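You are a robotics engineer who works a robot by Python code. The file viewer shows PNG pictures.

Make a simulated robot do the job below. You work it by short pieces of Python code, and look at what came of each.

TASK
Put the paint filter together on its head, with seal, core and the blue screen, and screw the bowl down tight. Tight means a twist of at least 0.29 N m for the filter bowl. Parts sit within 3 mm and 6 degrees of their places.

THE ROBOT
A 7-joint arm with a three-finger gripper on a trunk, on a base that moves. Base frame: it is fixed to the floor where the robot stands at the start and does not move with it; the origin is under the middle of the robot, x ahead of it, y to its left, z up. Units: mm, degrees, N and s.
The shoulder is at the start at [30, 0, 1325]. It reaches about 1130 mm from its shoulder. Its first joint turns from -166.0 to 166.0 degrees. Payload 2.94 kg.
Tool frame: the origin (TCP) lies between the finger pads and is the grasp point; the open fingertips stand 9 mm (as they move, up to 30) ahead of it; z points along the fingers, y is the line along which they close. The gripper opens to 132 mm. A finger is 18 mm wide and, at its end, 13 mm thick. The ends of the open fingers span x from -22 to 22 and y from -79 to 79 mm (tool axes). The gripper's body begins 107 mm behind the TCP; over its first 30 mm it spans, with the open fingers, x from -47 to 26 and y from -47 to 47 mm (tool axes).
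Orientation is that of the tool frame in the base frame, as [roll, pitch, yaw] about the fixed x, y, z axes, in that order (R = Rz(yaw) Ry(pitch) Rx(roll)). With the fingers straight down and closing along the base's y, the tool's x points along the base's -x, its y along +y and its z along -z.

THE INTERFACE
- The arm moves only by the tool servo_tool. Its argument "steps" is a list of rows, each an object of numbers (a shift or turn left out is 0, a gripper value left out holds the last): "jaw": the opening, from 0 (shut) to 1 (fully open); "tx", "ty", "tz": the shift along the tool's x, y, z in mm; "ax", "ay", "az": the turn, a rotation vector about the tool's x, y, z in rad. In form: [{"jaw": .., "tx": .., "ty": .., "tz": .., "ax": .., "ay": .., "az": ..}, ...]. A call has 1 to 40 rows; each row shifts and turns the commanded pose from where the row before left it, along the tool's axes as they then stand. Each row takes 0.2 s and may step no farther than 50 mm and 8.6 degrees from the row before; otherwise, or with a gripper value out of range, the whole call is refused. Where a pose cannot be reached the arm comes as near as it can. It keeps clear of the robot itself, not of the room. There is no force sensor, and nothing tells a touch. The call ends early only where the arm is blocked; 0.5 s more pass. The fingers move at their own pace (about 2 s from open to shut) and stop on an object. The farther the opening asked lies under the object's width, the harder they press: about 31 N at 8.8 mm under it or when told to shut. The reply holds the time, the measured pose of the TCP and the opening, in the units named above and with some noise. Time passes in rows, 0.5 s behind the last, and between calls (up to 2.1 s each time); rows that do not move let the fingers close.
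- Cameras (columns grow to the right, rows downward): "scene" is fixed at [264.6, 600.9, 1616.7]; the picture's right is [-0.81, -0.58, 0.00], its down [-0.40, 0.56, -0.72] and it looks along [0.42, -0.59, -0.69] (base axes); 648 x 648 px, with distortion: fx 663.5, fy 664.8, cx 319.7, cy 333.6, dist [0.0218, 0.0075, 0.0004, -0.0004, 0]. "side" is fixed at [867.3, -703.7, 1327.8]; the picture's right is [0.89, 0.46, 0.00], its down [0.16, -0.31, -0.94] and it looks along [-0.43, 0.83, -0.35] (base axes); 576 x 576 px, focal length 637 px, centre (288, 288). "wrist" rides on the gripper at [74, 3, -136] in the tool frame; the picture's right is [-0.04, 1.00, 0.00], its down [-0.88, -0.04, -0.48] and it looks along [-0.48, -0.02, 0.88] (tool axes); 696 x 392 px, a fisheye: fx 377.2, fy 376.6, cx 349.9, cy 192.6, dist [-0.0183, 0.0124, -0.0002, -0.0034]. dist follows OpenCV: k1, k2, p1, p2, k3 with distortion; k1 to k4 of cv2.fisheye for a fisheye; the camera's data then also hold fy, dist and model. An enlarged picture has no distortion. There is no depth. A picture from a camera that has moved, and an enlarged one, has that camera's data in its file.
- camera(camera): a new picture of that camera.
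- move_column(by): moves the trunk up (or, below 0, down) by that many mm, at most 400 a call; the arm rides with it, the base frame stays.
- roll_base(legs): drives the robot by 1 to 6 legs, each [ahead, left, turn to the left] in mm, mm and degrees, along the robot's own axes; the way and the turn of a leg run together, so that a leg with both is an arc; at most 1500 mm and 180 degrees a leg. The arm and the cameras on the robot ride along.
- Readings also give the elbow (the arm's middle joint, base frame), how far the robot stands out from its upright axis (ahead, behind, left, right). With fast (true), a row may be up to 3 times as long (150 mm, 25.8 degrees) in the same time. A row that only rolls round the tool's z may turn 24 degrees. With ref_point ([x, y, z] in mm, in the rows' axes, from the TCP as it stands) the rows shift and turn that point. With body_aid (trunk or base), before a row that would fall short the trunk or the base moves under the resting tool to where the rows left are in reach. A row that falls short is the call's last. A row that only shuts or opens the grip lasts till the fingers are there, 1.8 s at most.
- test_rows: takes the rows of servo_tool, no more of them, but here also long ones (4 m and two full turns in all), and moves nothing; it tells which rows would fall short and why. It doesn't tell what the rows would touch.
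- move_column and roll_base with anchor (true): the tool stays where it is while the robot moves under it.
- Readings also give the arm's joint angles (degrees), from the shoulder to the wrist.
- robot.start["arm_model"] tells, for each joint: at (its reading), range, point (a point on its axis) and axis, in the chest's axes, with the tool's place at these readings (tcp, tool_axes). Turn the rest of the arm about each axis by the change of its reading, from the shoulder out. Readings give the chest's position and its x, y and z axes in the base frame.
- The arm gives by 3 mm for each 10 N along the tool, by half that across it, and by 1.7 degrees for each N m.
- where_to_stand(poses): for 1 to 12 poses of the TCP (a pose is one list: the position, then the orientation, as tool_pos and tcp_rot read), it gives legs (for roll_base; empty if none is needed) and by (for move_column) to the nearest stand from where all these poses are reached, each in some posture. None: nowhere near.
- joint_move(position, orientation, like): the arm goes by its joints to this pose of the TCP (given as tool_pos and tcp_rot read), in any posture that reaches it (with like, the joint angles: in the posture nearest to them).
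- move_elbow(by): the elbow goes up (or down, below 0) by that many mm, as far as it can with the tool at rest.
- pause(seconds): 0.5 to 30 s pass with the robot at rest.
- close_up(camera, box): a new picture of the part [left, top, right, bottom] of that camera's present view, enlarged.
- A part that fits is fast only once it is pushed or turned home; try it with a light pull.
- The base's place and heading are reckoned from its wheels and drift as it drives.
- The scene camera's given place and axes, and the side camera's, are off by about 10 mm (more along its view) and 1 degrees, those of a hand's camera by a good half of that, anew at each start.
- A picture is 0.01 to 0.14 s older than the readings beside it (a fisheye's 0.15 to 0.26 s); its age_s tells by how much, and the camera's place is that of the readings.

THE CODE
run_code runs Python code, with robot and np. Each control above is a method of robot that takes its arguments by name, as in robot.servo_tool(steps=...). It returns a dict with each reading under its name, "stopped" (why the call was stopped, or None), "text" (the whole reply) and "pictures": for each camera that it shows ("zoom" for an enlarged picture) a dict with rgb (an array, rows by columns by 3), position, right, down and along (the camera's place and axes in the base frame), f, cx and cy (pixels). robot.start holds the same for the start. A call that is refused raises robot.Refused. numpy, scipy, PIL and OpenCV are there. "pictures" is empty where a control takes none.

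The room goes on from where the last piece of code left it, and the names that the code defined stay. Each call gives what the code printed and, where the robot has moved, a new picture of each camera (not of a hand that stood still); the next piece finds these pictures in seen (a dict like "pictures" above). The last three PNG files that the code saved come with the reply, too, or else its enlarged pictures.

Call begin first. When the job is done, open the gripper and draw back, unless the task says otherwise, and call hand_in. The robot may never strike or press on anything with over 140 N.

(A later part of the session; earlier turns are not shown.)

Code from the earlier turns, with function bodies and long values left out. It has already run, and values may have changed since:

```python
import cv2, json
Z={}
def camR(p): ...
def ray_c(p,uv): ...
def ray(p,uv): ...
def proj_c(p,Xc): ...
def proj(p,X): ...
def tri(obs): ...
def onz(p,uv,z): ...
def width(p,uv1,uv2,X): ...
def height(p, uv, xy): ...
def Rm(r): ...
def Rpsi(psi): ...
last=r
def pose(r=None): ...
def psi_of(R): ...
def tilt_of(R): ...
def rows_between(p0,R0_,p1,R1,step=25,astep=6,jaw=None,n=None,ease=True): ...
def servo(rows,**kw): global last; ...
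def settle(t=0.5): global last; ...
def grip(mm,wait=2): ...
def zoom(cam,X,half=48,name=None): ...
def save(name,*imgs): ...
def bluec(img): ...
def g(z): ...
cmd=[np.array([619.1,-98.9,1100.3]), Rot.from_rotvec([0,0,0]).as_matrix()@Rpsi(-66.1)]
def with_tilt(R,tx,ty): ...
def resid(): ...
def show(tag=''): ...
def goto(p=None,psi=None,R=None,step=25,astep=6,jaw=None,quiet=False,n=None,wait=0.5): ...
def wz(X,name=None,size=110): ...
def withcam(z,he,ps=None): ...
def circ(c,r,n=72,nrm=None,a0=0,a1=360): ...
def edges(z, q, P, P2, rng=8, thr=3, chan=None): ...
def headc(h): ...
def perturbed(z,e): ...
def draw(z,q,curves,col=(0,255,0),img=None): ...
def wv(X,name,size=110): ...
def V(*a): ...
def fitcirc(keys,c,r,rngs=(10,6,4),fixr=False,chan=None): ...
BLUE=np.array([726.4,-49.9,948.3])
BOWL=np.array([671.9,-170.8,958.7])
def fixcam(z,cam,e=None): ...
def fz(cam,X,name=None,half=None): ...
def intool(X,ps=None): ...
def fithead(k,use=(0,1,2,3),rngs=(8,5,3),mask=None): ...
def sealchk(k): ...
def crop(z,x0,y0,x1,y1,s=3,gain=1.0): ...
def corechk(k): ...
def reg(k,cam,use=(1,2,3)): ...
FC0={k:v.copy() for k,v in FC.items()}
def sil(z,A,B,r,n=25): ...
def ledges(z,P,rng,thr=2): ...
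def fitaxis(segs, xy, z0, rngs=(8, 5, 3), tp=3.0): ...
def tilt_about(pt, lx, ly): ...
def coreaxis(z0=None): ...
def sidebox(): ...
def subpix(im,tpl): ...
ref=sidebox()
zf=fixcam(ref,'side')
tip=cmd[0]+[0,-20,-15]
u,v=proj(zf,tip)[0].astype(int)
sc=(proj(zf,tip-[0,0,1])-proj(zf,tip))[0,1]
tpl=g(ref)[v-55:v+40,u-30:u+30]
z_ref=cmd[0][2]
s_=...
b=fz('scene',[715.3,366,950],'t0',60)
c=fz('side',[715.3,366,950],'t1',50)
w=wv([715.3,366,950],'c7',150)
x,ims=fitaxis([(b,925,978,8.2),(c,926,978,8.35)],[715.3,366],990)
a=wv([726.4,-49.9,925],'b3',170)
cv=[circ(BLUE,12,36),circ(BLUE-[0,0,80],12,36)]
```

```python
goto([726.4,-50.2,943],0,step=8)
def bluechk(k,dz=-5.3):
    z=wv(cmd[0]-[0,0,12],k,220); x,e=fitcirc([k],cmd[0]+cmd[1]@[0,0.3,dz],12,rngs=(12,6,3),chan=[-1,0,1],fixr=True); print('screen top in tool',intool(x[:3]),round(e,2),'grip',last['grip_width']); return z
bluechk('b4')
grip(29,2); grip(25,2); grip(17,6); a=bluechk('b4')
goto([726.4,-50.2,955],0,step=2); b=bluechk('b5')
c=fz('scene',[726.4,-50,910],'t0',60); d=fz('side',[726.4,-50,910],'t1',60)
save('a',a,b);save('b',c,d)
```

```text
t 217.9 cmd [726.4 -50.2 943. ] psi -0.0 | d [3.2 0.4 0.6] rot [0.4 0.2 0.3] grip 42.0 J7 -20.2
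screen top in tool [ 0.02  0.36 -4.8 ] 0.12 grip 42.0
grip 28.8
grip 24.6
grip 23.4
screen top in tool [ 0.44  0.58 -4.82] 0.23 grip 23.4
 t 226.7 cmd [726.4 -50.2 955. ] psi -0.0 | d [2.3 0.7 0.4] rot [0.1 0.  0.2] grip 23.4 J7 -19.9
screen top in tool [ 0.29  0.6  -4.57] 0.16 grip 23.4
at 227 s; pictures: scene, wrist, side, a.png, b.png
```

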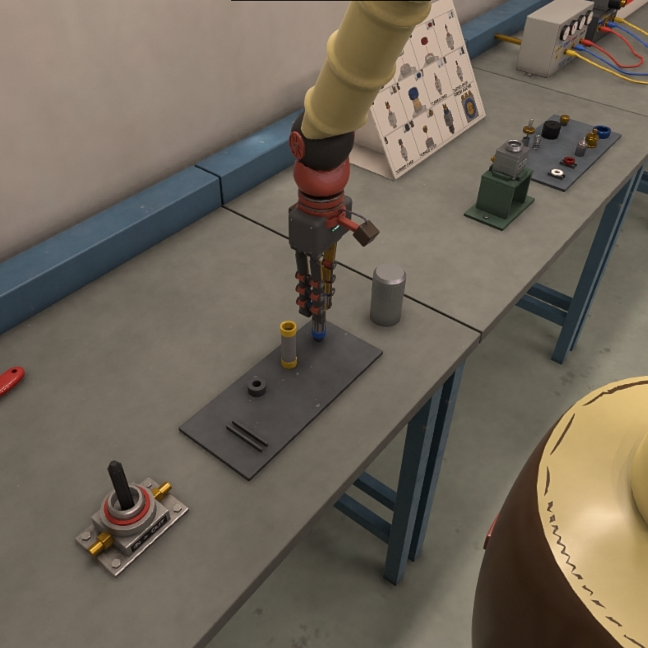

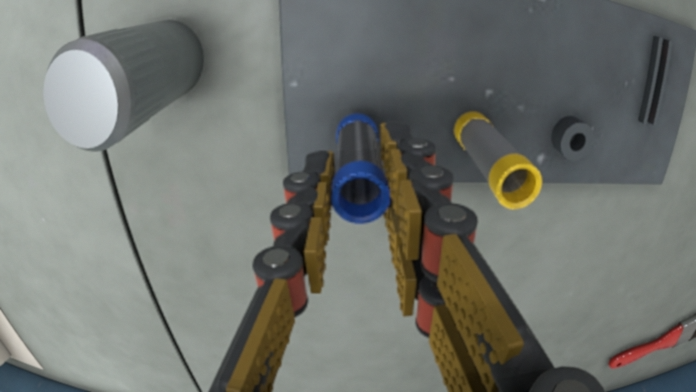

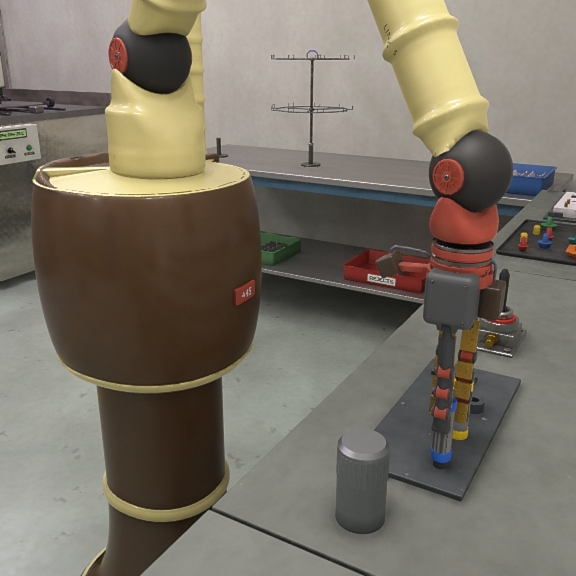

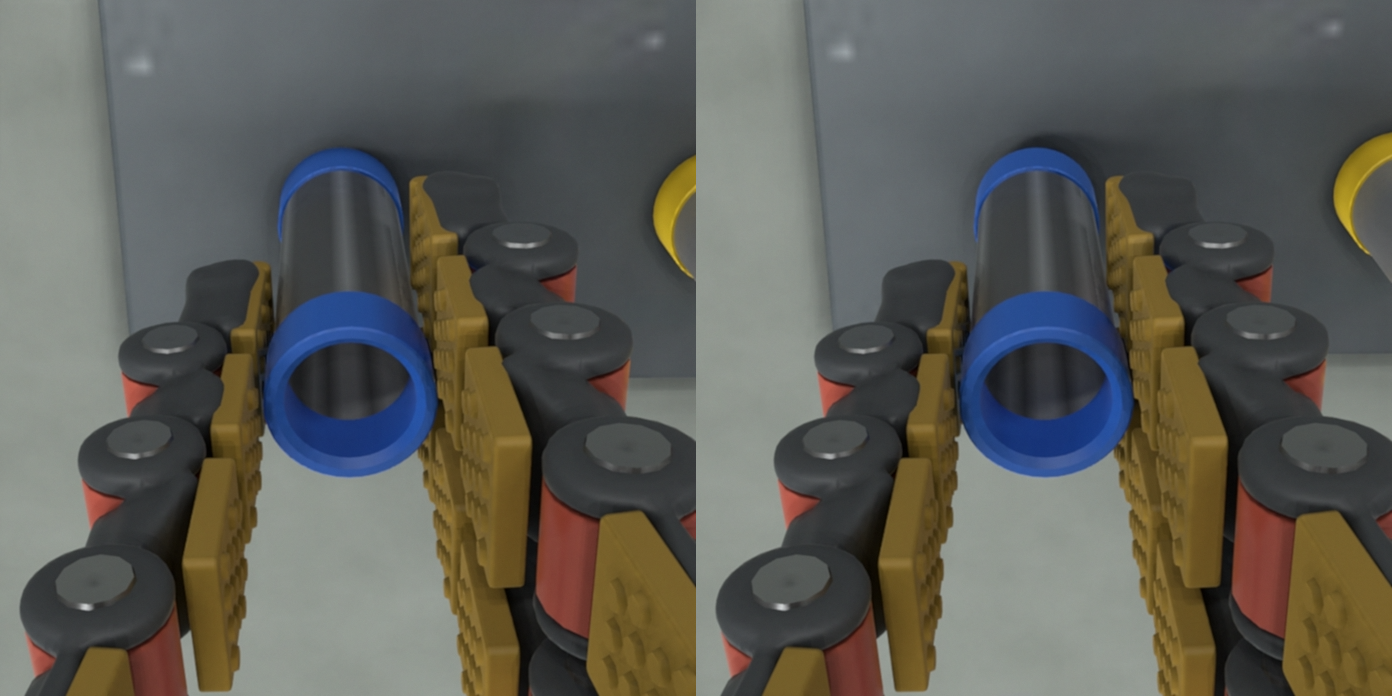

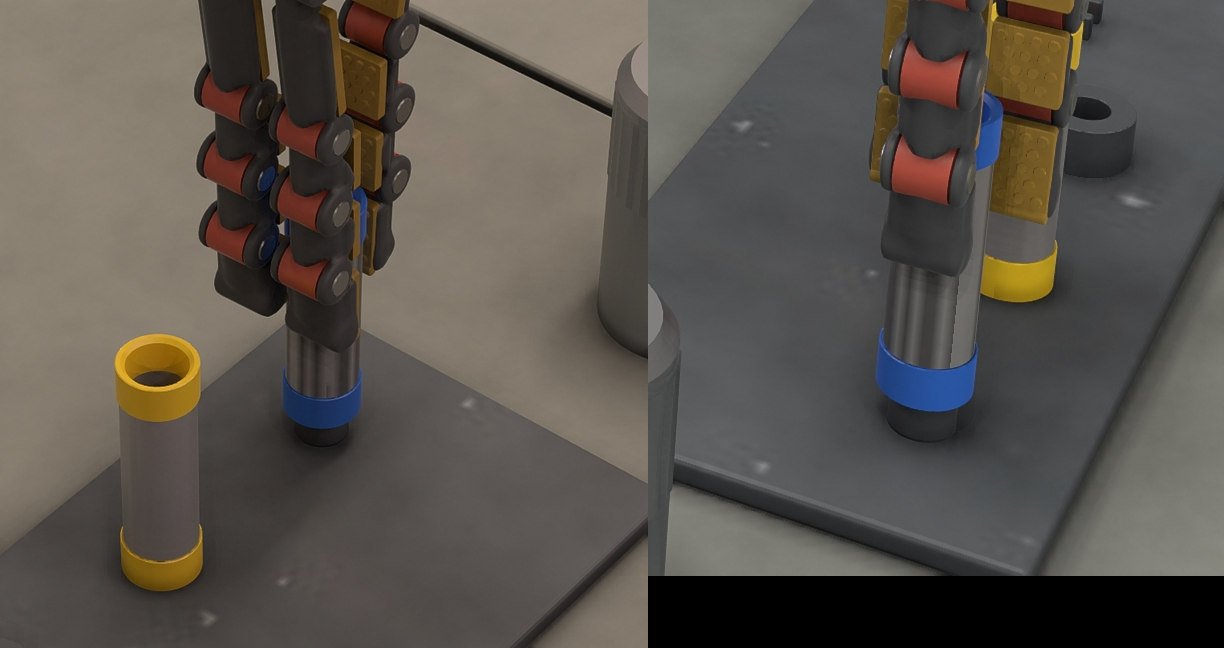

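```python
goto([726.4,-50.2,990],step=4); bluechk('b5')
goto([726.4,-50.2,1095],step=12); bluechk('b5')
goto([714.8,365.0,1095],step=22); 
goto([714.8,365.0,1078],step=5); a=bluechk('b5')
def scraxis():
    bot=cmd[0][2]-75.3
    b=fz('scene',[715.3,366,bot+8],'t0'); c=fz('side',[715.3,366,bot+8],'t1')
    return fitaxis([(b,bot+1.5,bot+8.5,12),(b,bot+12,bot+20,11.3),(c,bot+1.5,bot+8.5,12),(c,bot+12,bot+40,11.3)],[715.3,366],bot,tp=1.0)
x,ims=scraxis()
save('a',*ims);save('b',wv(cmd[0]-[0,0,70],'b6',150))
```

```text
t 229.7 cmd [726.4 -50.2 990. ] psi -0.0 | d [ 3.3  0.4 -0.7] rot [0.1 0.  0.2] grip 23.4 J7 -19.8
screen top in tool [ 0.3  0.6 -4.6] 0.14 grip 23.4
 t 232.8 cmd [ 726.4  -50.2 1095. ] psi -0.0 | d [ 2.8  0.1 -0.5] rot [0.1 0.  0.2] grip 23.4 J7 -19.7
screen top in tool [ 0.28  0.6  -4.54] 0.11 grip 23.4
 t 238.7 cmd [ 714.8  365.  1095. ] psi -0.0 | d [ 1.4  0.6 -1.4] rot [-0.   0.1  0.1] grip 23.4 J7 20.8
 t 240.6 cmd [ 714.8  365.  1078. ] psi -0.0 | d [ 0.8 -0.3  0.2] rot [-0.   0.1  0.1] grip 23.4 J7 20.8
screen top in tool [ 0.15  0.63 -4.39] 0.17 grip 23.4
axis at z=1002.7: [716.21 364.87] lean(top) deg [0.17 0.69] r [11.95 11.84 11.88 11.16] res 0.19
at 241 s; pictures: scene, wrist, side, a.png, b.png
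```

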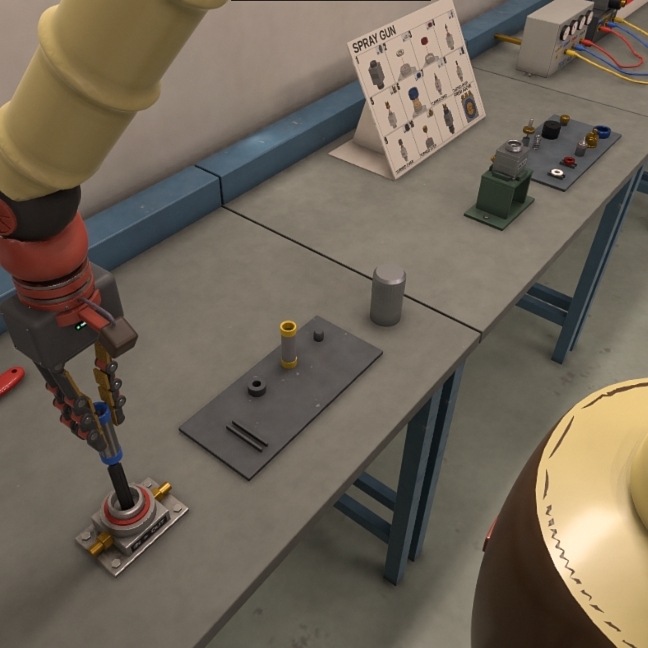

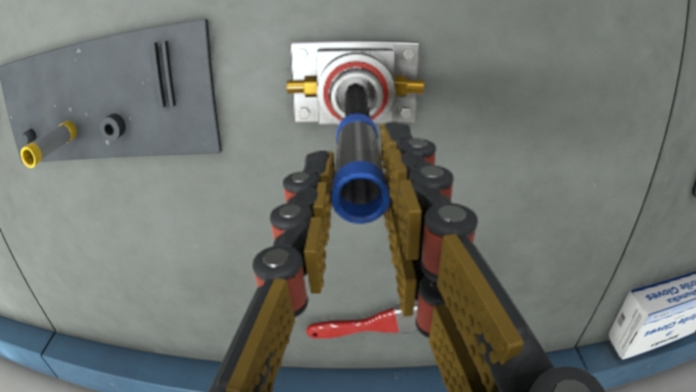

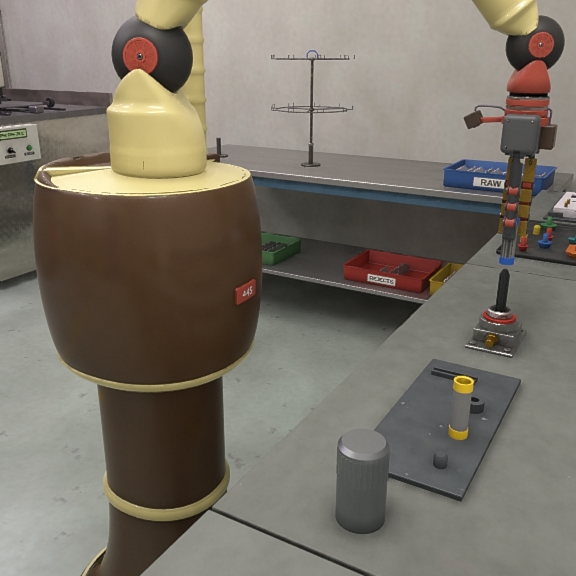

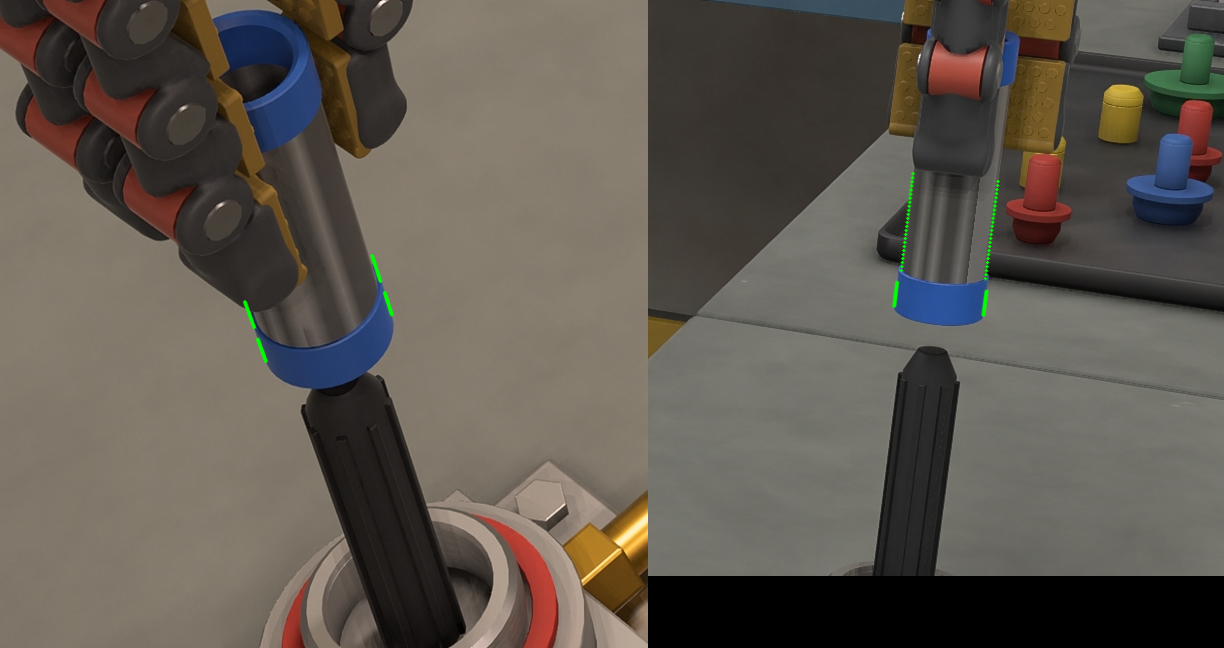

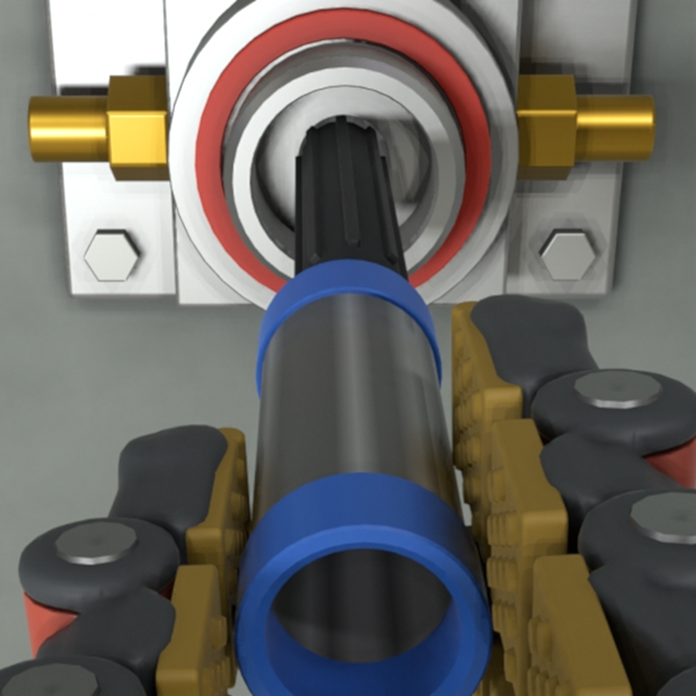

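```python
goto(cmd[0]+[-0.4,1.0,-6],step=2)
goto(cmd[0]+[0,0,-11],step=2); x,ims=scraxis(); bluechk('b5')
dx=np.clip(np.array([715.7,366.05])-x[:2],-1,1); print(dx)
goto(cmd[0]+[dx[0],dx[1],-1],step=1)
goto(cmd[0]+[0,0,-12],step=1.5); x,ims2=scraxis(); bluechk('b5')
save('a',*ims);save('b',*ims2)
```

```text
t 242.4 cmd [ 714.4  366.  1072. ] psi -0.0 | d [1.9 0.  0.4] rot [-0.   0.1  0.1] grip 23.4 J7 20.9
 t 244.7 cmd [ 714.4  366.  1061. ] psi -0.0 | d [1.3 0.5 1.8] rot [-0.   0.1  0.1] grip 23.4 J7 20.9
axis at z=985.7: [715.31 366.05] lean(top) deg [0.16 0.68] r [11.95 11.86 11.85 11.13] res 0.24
screen top in tool [ 0.18  0.63 -4.45] 0.14 grip 23.4
[ 0.39 -0.  ]
 t 245.9 cmd [ 714.79  366.   1060.  ] psi -0.0 | d [ 1.91 -0.9   0.1 ] rot [-0.   0.1  0.1] grip 23.4 J7 20.9
 t 248.6 cmd [ 714.79  366.   1048.  ] psi -0.0 | d [ 2.01 -0.3  -0.2 ] rot [-0.   0.1  0.1] grip 23.4 J7 20.9
axis at z=972.7: [716.09 365.74] lean(top) deg [0.29 0.92] r [11.95 11.89 11.87 11.12] res 0.17
screen top in tool [ 0.13  0.63 -4.37] 0.16 grip 23.4
at 249 s; pictures: scene, wrist, side, a.png, b.png
```

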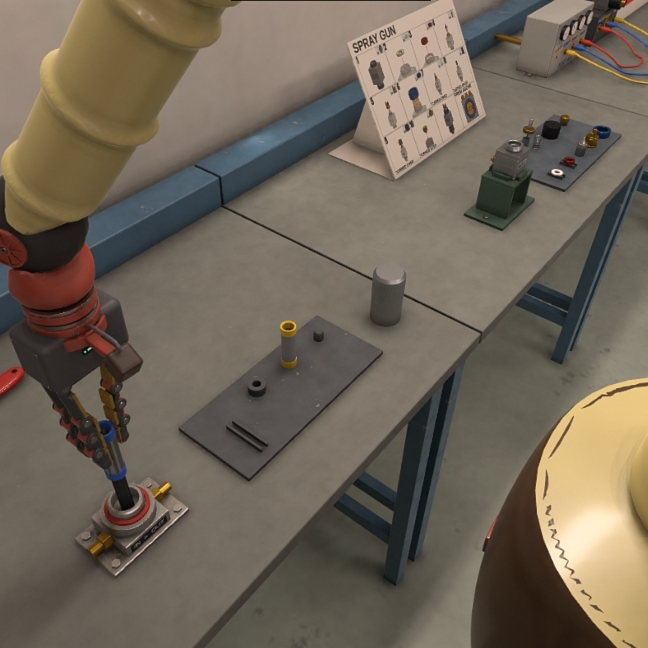

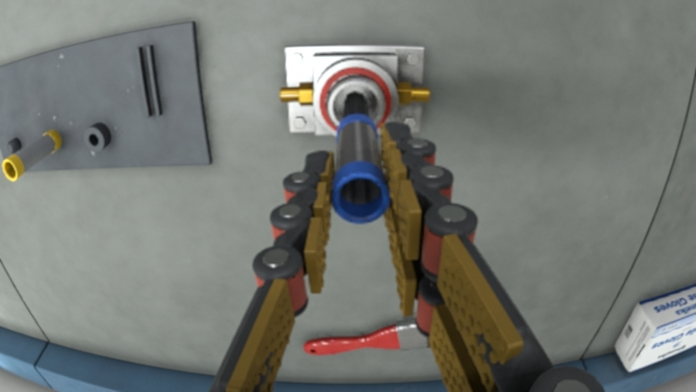

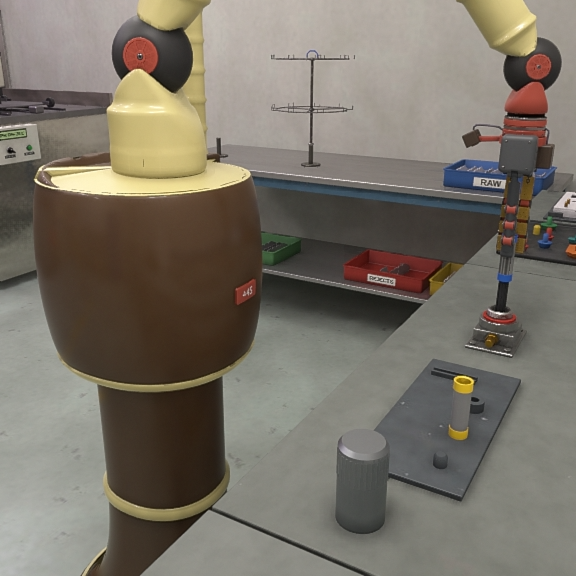

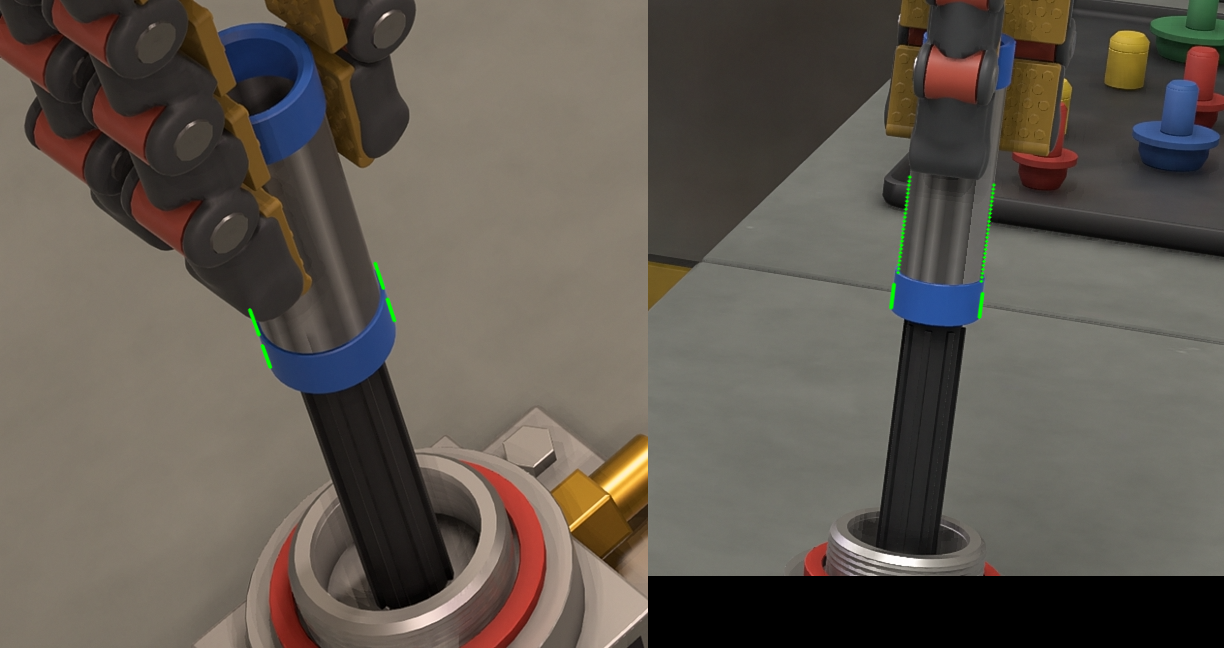

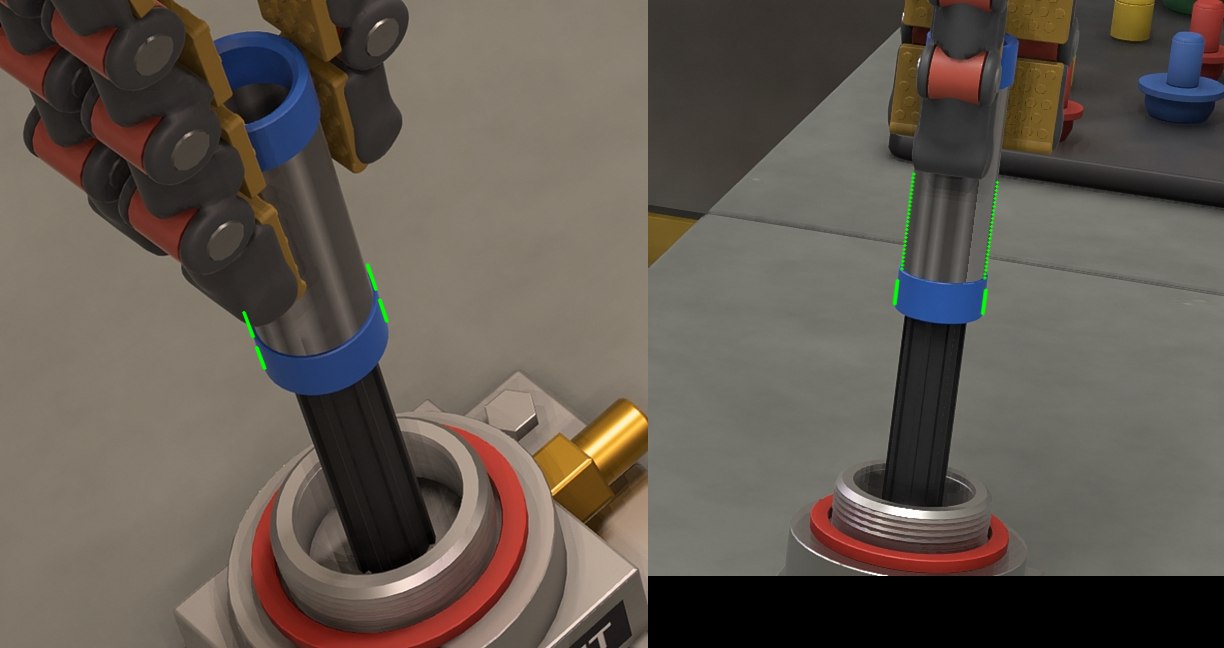

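```python
for d in [(-0.3,0,-20),(-0.2,-0.1,-20),(-0.1,-0.1,-15),(0,0,-9)]:
    goto(cmd[0]+d,step=3); a=bluechk('b5')
    if resid()[0][2]>2.5: print('resists'); break
else:
    for zz in [981,979,977]:
        goto([cmd[0][0],cmd[0][1],zz],step=1); a=bluechk('b5')
b=fz('scene',[715.3,366,940],'t0'); c=fz('side',[715.3,366,940],'t1')
save('a',b,c);save('b',a)
```

```text
t 251.2 cmd [ 714.49  366.   1028.  ] psi -0.0 | d [1.81 0.2  1.4 ] rot [-0.   0.1  0.1] grip 23.4 J7 20.9
screen top in tool [ 0.17  0.63 -4.42] 0.17 grip 23.4
 t 253.8 cmd [ 714.29  365.9  1008.  ] psi -0.0 | d [ 2.11  0.6  -0.2 ] rot [-0.   0.1  0.1] grip 23.4 J7 20.9
screen top in tool [ 0.18  0.63 -4.43] 0.16 grip 23.4
 t 256.1 cmd [714.19 365.8  993.  ] psi -0.0 | d [0.61 1.2  0.1 ] rot [-0.   0.1  0.1] grip 23.4 J7 20.9
screen top in tool [ 0.19  0.65 -4.47] 0.15 grip 23.4
 t 257.7 cmd [714.19 365.8  984.  ] psi -0.0 | d [1.81 0.4  0.8 ] rot [-0.   0.1  0.1] grip 23.4 J7 20.9
screen top in tool [ 0.22  0.64 -4.5 ] 0.14 grip 23.4
 t 259.3 cmd [714.19 365.8  981.  ] psi -0.0 | d [1.61 0.   1.4 ] rot [-0.   0.1  0.1] grip 23.4 J7 20.9
screen top in tool [ 0.24  0.64 -4.54] 0.16 grip 23.4
 t 260.7 cmd [714.19 365.8  979.  ] psi -0.0 | d [ 2.71 -0.4   0.5 ] rot [-0.   0.1  0.1] grip 23.4 J7 20.9
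screen top in tool [ 0.21  0.64 -4.52] 0.17 grip 23.4
 t 261.7 cmd [714.19 365.8  977.  ] psi -0.0 | d [ 2.21 -0.2   1.8 ] rot [0.1 0.1 0.1] grip 23.4 J7 20.8
screen top in tool [ 0.2   0.64 -4.5 ] 0.16 grip 23.4
at 262 s; pictures: scene, wrist, side, a.png, b.png
```

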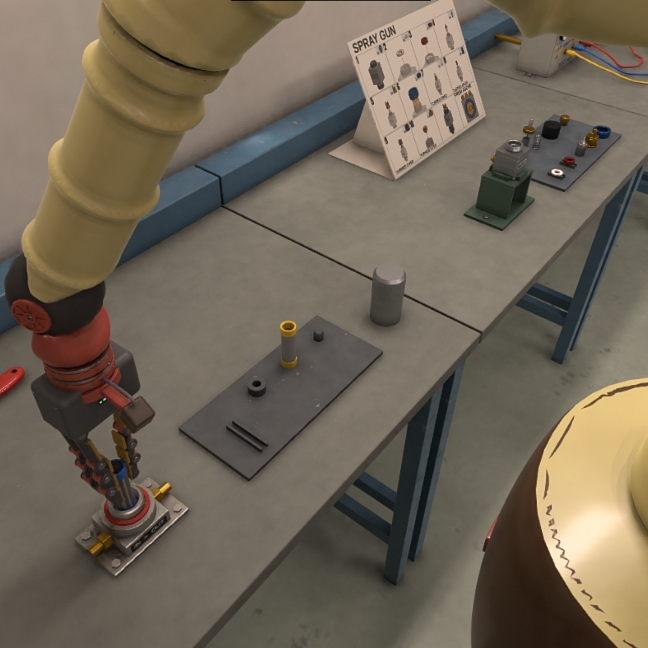

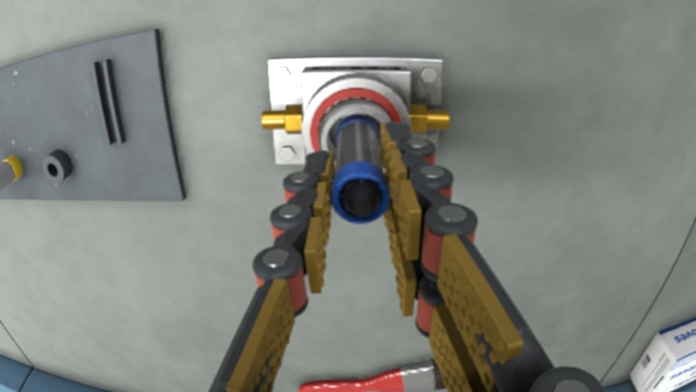

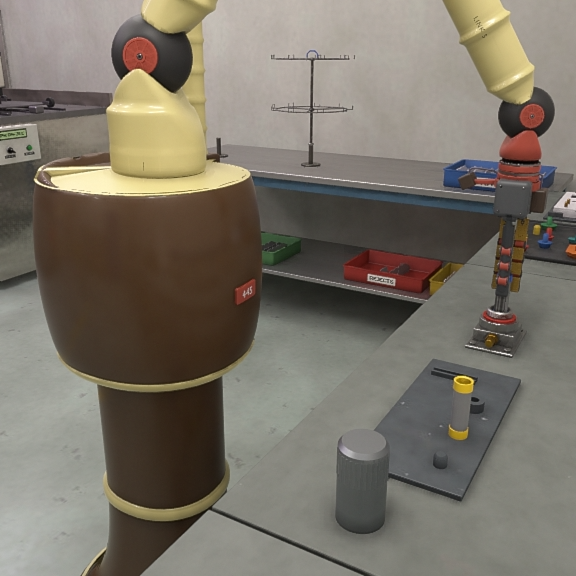

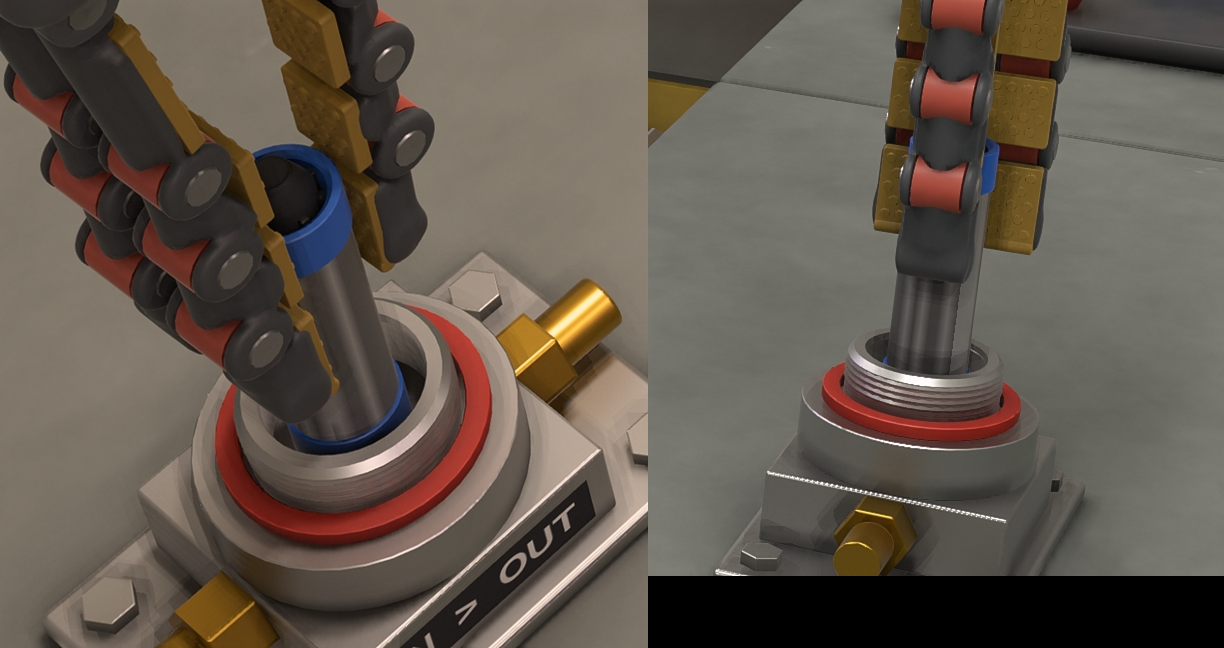

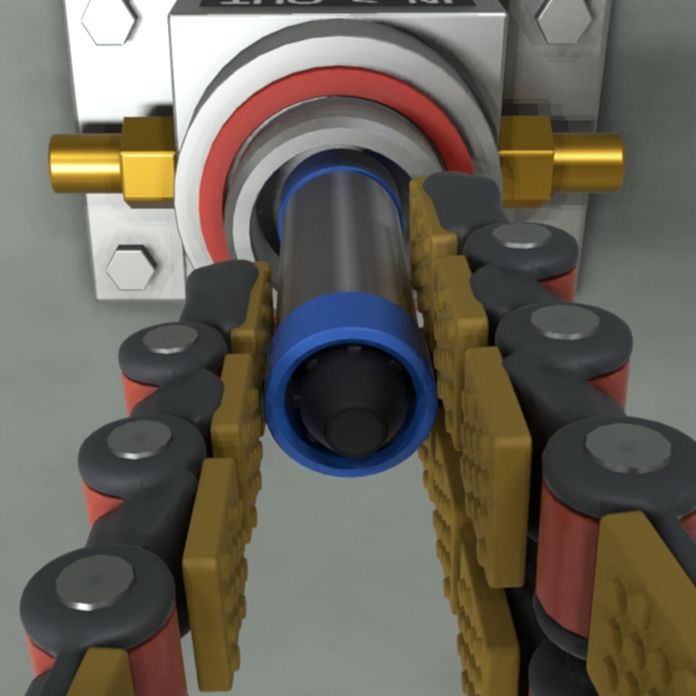

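```python
ref=sidebox(); zf=fixcam(ref,'side'); tip=cmd[0]+[0,-25,-15]; u,v=proj(zf,tip)[0].astype(int)
tpl=g(ref)[v-55:v+40,u-30:u+30]
goto([cmd[0][0],cmd[0][1],975],step=1); q,mx=subpix(g(sidebox()),tpl); print('fingers went down %.2f'%((q[1]-(v-55))/sc)); bluechk('b5')
goto([cmd[0][0],cmd[0][1],978.5],step=1.5)
grip(45,3)
goto([714.2,365.8,1060],step=10)
b=fz('scene',[715.3,366,950],'t0',60); c=fz('side',[715.3,366,950],'t1',50); w=wv([715.3,366,950],'c7',150)
x,ims=fitaxis([(b,925,970,11.2),(c,926,970,11.2)],[715.3,366],984)
print(fitcirc(['t0','t1'],[715.6,366,984],12,rngs=(6,4,3),chan=[-1,0,1],fixr=True))
save('b',b,c);save('c',crop(w,0,0,696,696,1,1.3))
```

```text
t 262.8 cmd [714.19 365.8  975.  ] psi -0.0 | d [ 2.21 -0.2   3.8 ] rot [0.1 0.2 0.1] grip 23.4 J7 20.8
fingers went down 0.01
screen top in tool [ 0.2   0.63 -4.53] 0.14 grip 23.4
 t 264.4 cmd [714.19 365.8  978.5 ] psi -0.0 | d [ 2.11 -0.2   0.3 ] rot [0.1 0.1 0.1] grip 23.4 J7 20.8
grip 45.3
 t 269.7 cmd [ 714.2  365.8 1060. ] psi -0.0 | d [3.3 0.4 0.4] rot [-0.   0.1  0.1] grip 45.3 J7 20.9
axis at z=984.0: [715.25 365.93] lean(top) deg [ 0.36 -0.14] r [11.07 11.12] res 0.19
(array([715.15, 365.93, 984.44,  12.  ]), np.float64(0.7383235690523352))
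at 270 s; pictures: scene, wrist, side, b.png, c.png
```

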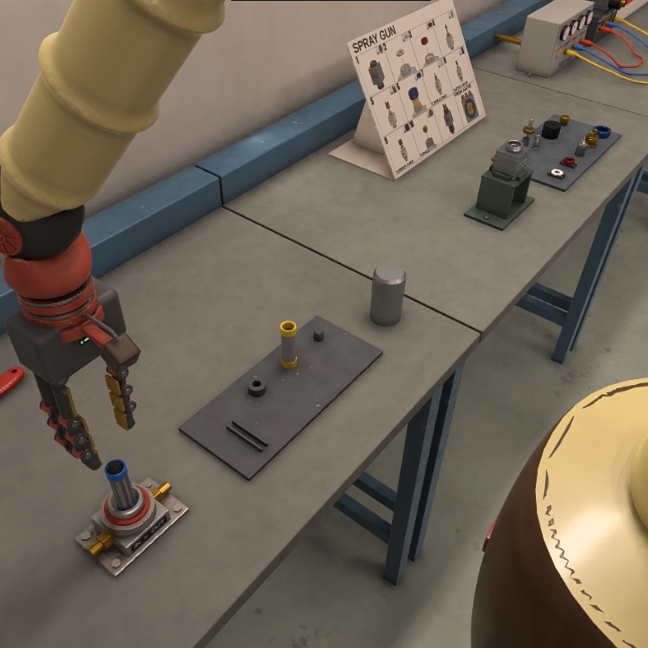

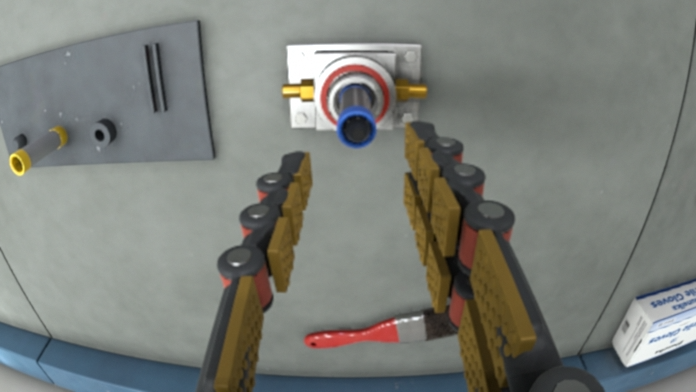

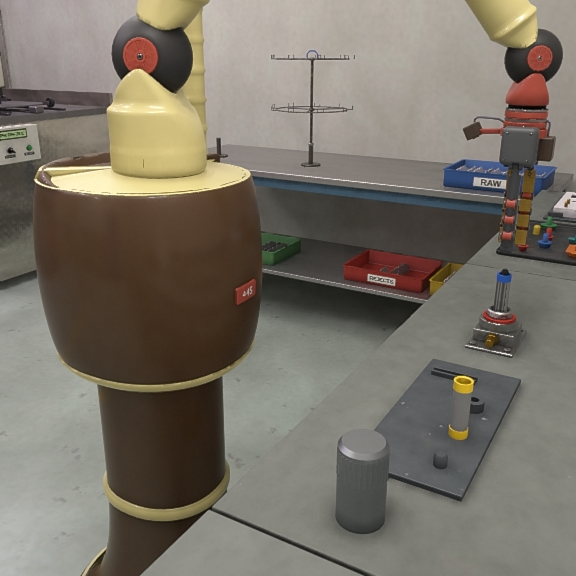

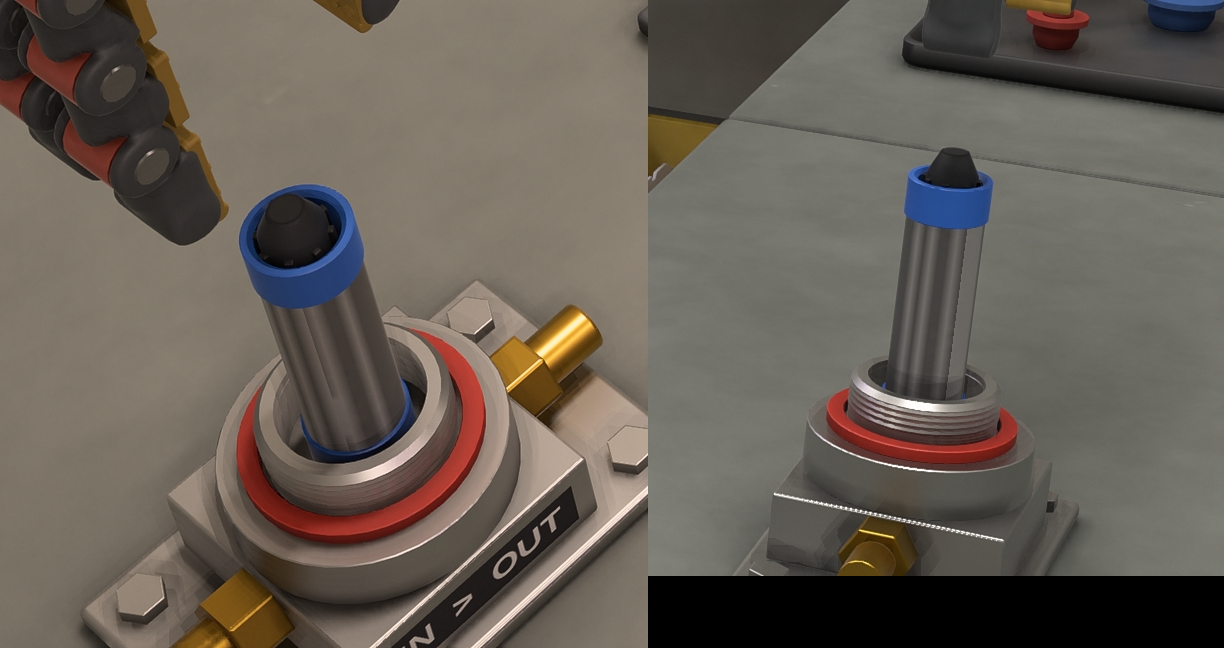

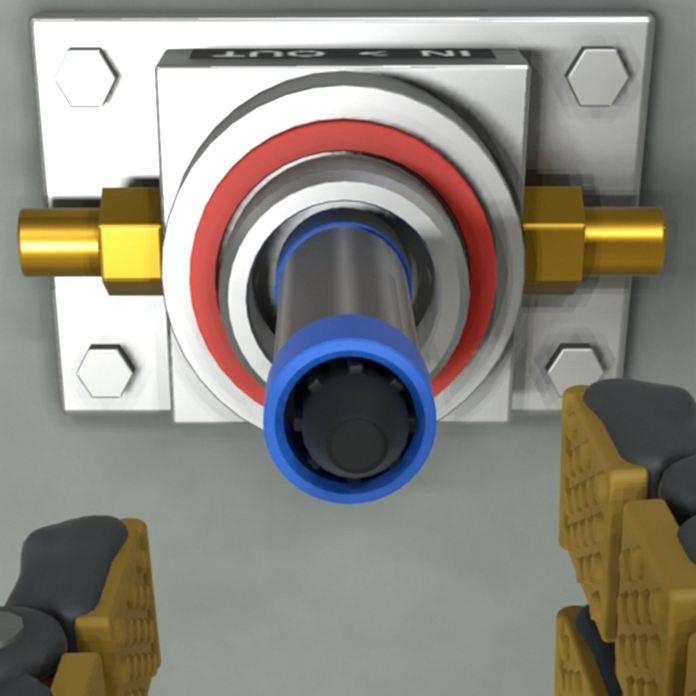

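```python
goto([671.9,-170.8,1060],0,jaw=76/132)
goto([671.9,-170.8,998],0,step=10)
a=wv([671.9,-170.8,940],'w3',220)
print(fitcirc(['w0','w1','w2','w3'],BOWL,22.9,rngs=(6,4,3)))
print(fitcirc(['w3'],BOWL,22.9,rngs=(6,4,3),fixr=True))
cv=[circ(BOWL,22.9,36),circ(BOWL-[0,0,98],27.4,72)]
b=fixcam(Z['sd_bowl'],'side',FC0['side'])
save('a',a,draw(a,a,cv),draw(b,b,cv))
```

```text
t 276.0 cmd [ 671.9 -170.8 1060. ] psi -0.0 | d [ 3.1 -1.1 -1.3] rot [0.1 0.2 0.1] grip 76.2 J7 -32.2
 t 278.5 cmd [ 671.9 -170.8  998. ] psi -0.0 | d [4.9 0.1 0. ] rot [0.1 0.2 0.1] grip 76.2 J7 -32.2
(array([ 671.93, -170.7 ,  959.1 ,   22.87]), np.float64(1.0825842831568058))
(array([ 670.52, -171.46,  959.09,   22.9 ]), np.float64(0.7322691738643896))
at 279 s; pictures: scene, wrist, side, a.png
```

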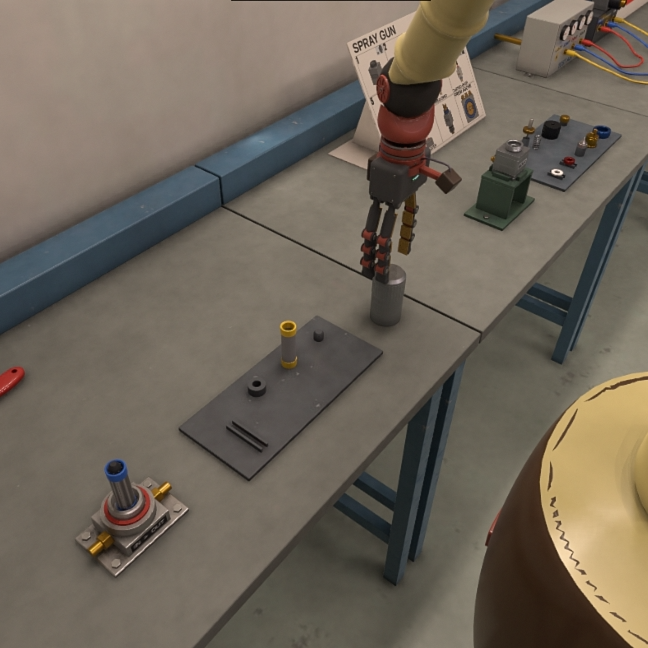

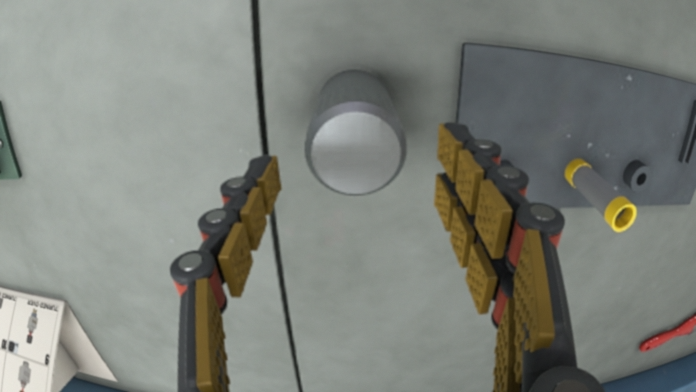

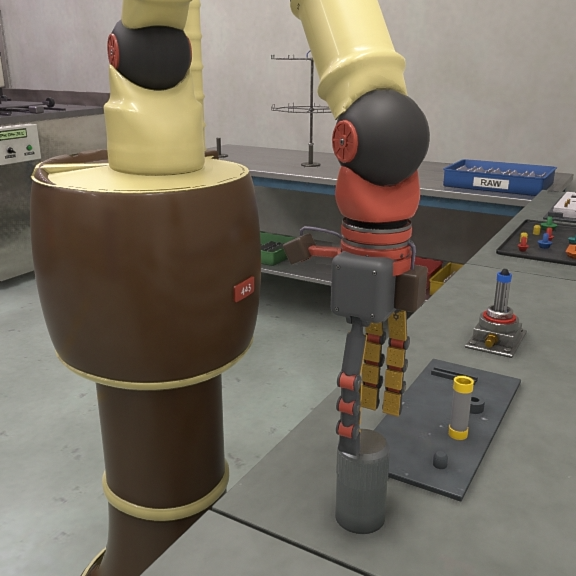

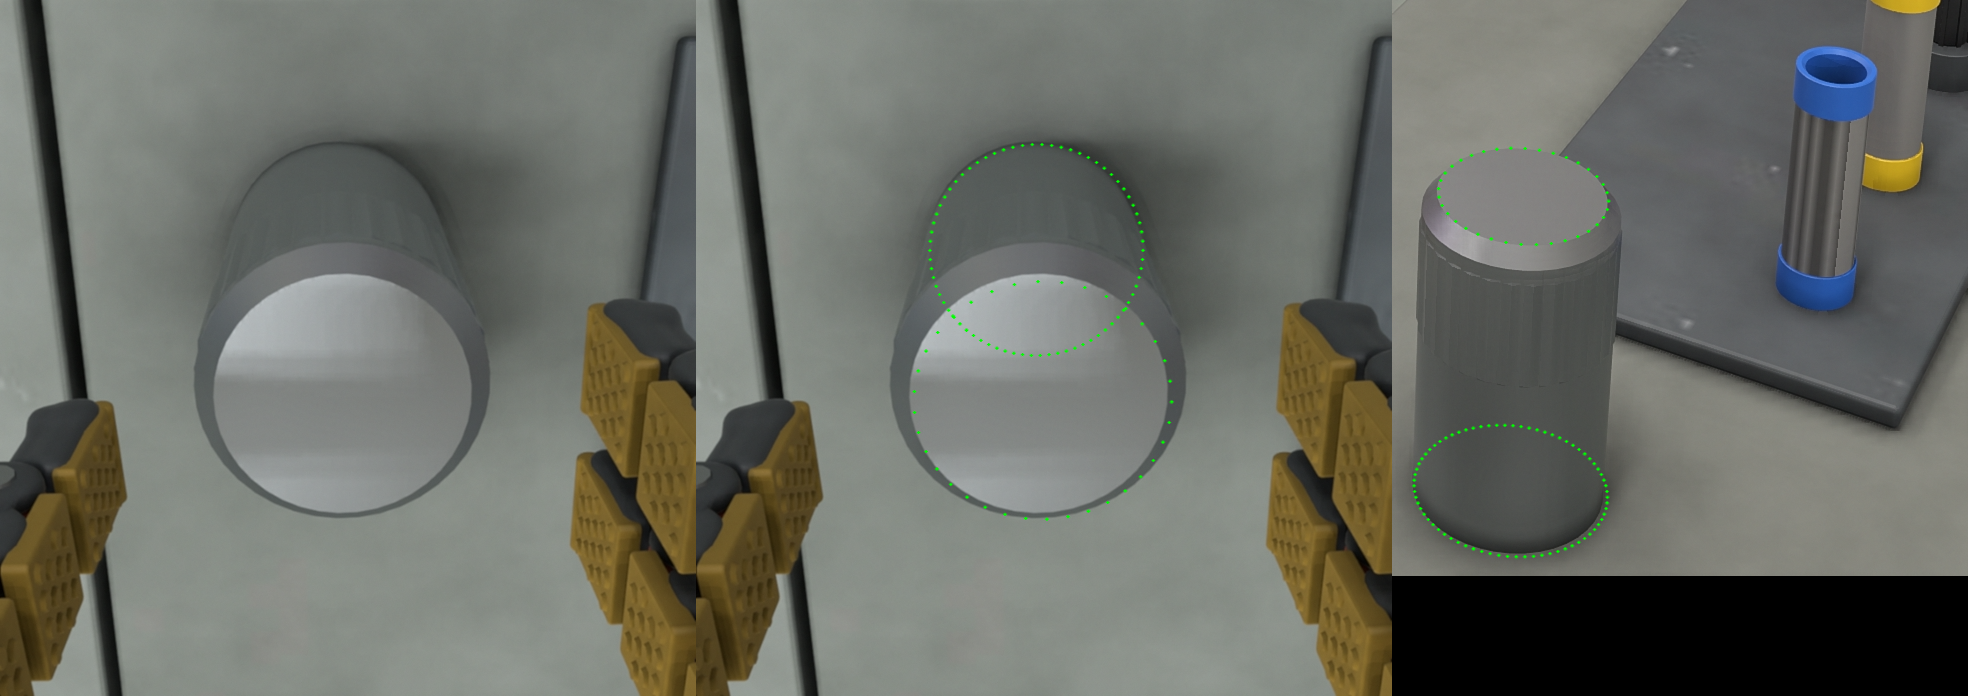

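```python
goto([670.6,-171.6,950],0,step=8)
def bowlchk(k,dz=-9):
    z=wv(cmd[0]-[0,0,8],k,240); x,e=fitcirc([k],cmd[0]+cmd[1]@[0,0.2,dz],22.9,rngs=(12,6,3),fixr=True); print('bowl top in tool',intool(x[:3]),round(e,2),'grip',last['grip_width']); return z,intool(x[:3])
grip(62,2)
a,t=bowlchk('w4')
save('a',a,draw(a,a,[circ(cmd[0]+cmd[1]@t,22.9)]))
```

```text
t 281.1 cmd [ 670.6 -171.6  950. ] psi -0.0 | d [ 3.6 -0.7 -0.3] rot [0.1 0.2 0.1] grip 76.2 J7 -32.3
grip 62.0
bowl top in tool [-0.57  0.7  -8.83] 0.45 grip 62.0
at 283 s; pictures: scene, wrist, side, a.png
```

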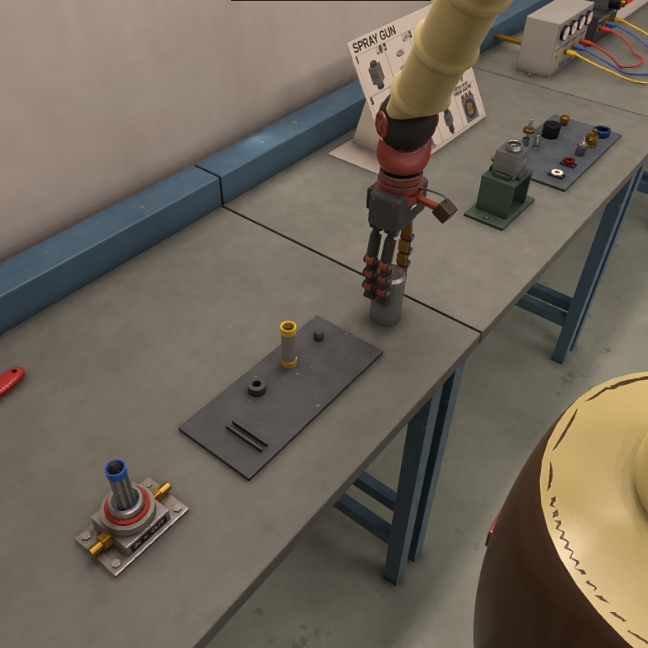

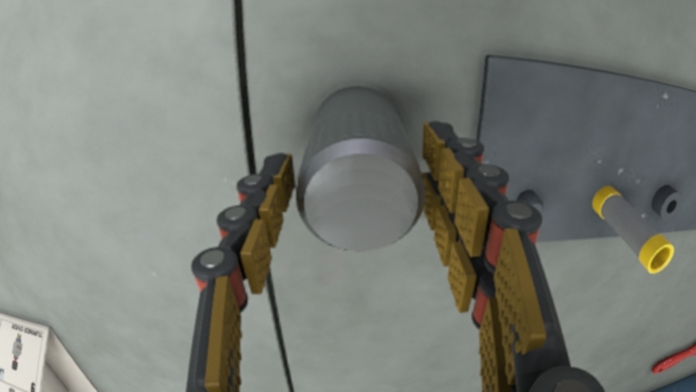

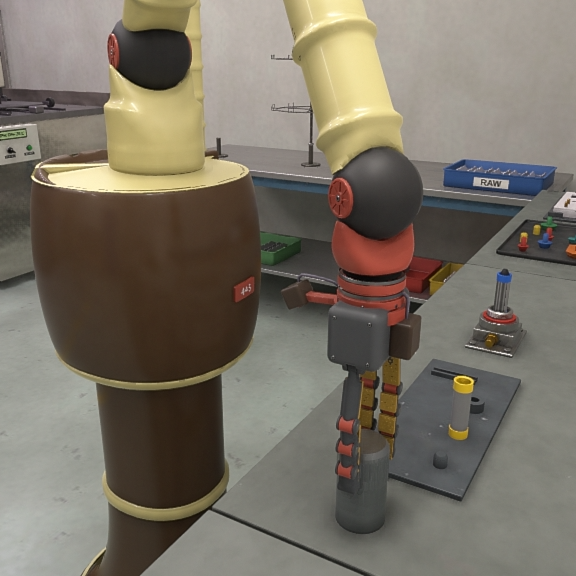

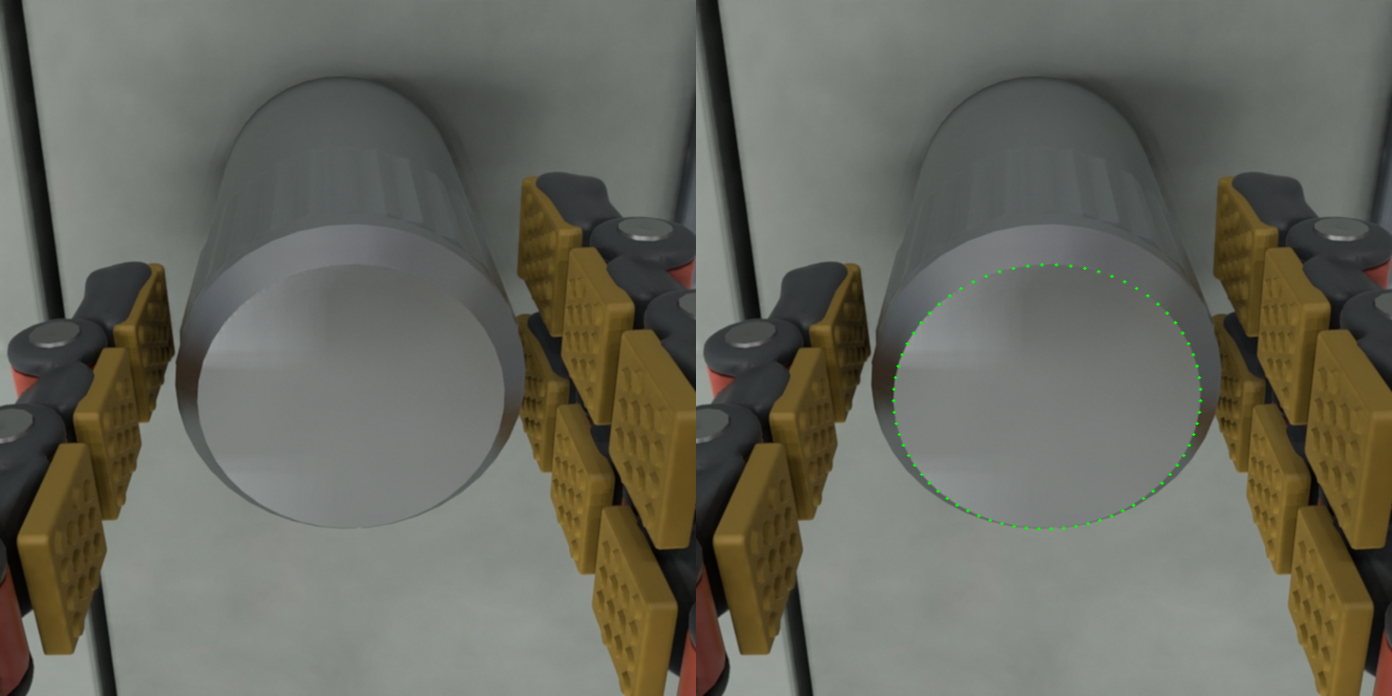

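```python
goto(cmd[0]+[0.6,0.4,0],step=2)
grip(57,2); grip(51,3); grip(0,6); a,t=bowlchk('w4')
goto(cmd[0]+[0,0,15],step=3); b,t=bowlchk('w5')
goto([671.2,-171.2,1125],step=18); b,t=bowlchk('w5')
save('a',a,b)
```

```text
t 284.0 cmd [ 671.2 -171.2  950. ] psi -0.0 | d [ 1.7 -0.7 -0.3] rot [0.1 0.2 0.1] grip 62.0 J7 -32.4
grip 57.4
grip 53.4
grip 52.9
bowl top in tool [ 0.67  0.02 -8.7 ] 0.49 grip 52.9
 t 292.5 cmd [ 671.2 -171.2  965. ] psi -0.0 | d [ 3.  -0.8 -1.5] rot [-0.   0.1  0.2] grip 52.9 J7 -32.1
bowl top in tool [ 0.69  0.02 -8.74] 0.55 grip 52.9
 t 295.5 cmd [ 671.2 -171.2 1125. ] psi -0.0 | d [ 3.4 -0.3 -0.7] rot [-0.   0.1  0.2] grip 52.9 J7 -32.1
bowl top in tool [ 0.72  0.03 -8.72] 0.45 grip 52.9
at 296 s; pictures: scene, wrist, side, a.png
```

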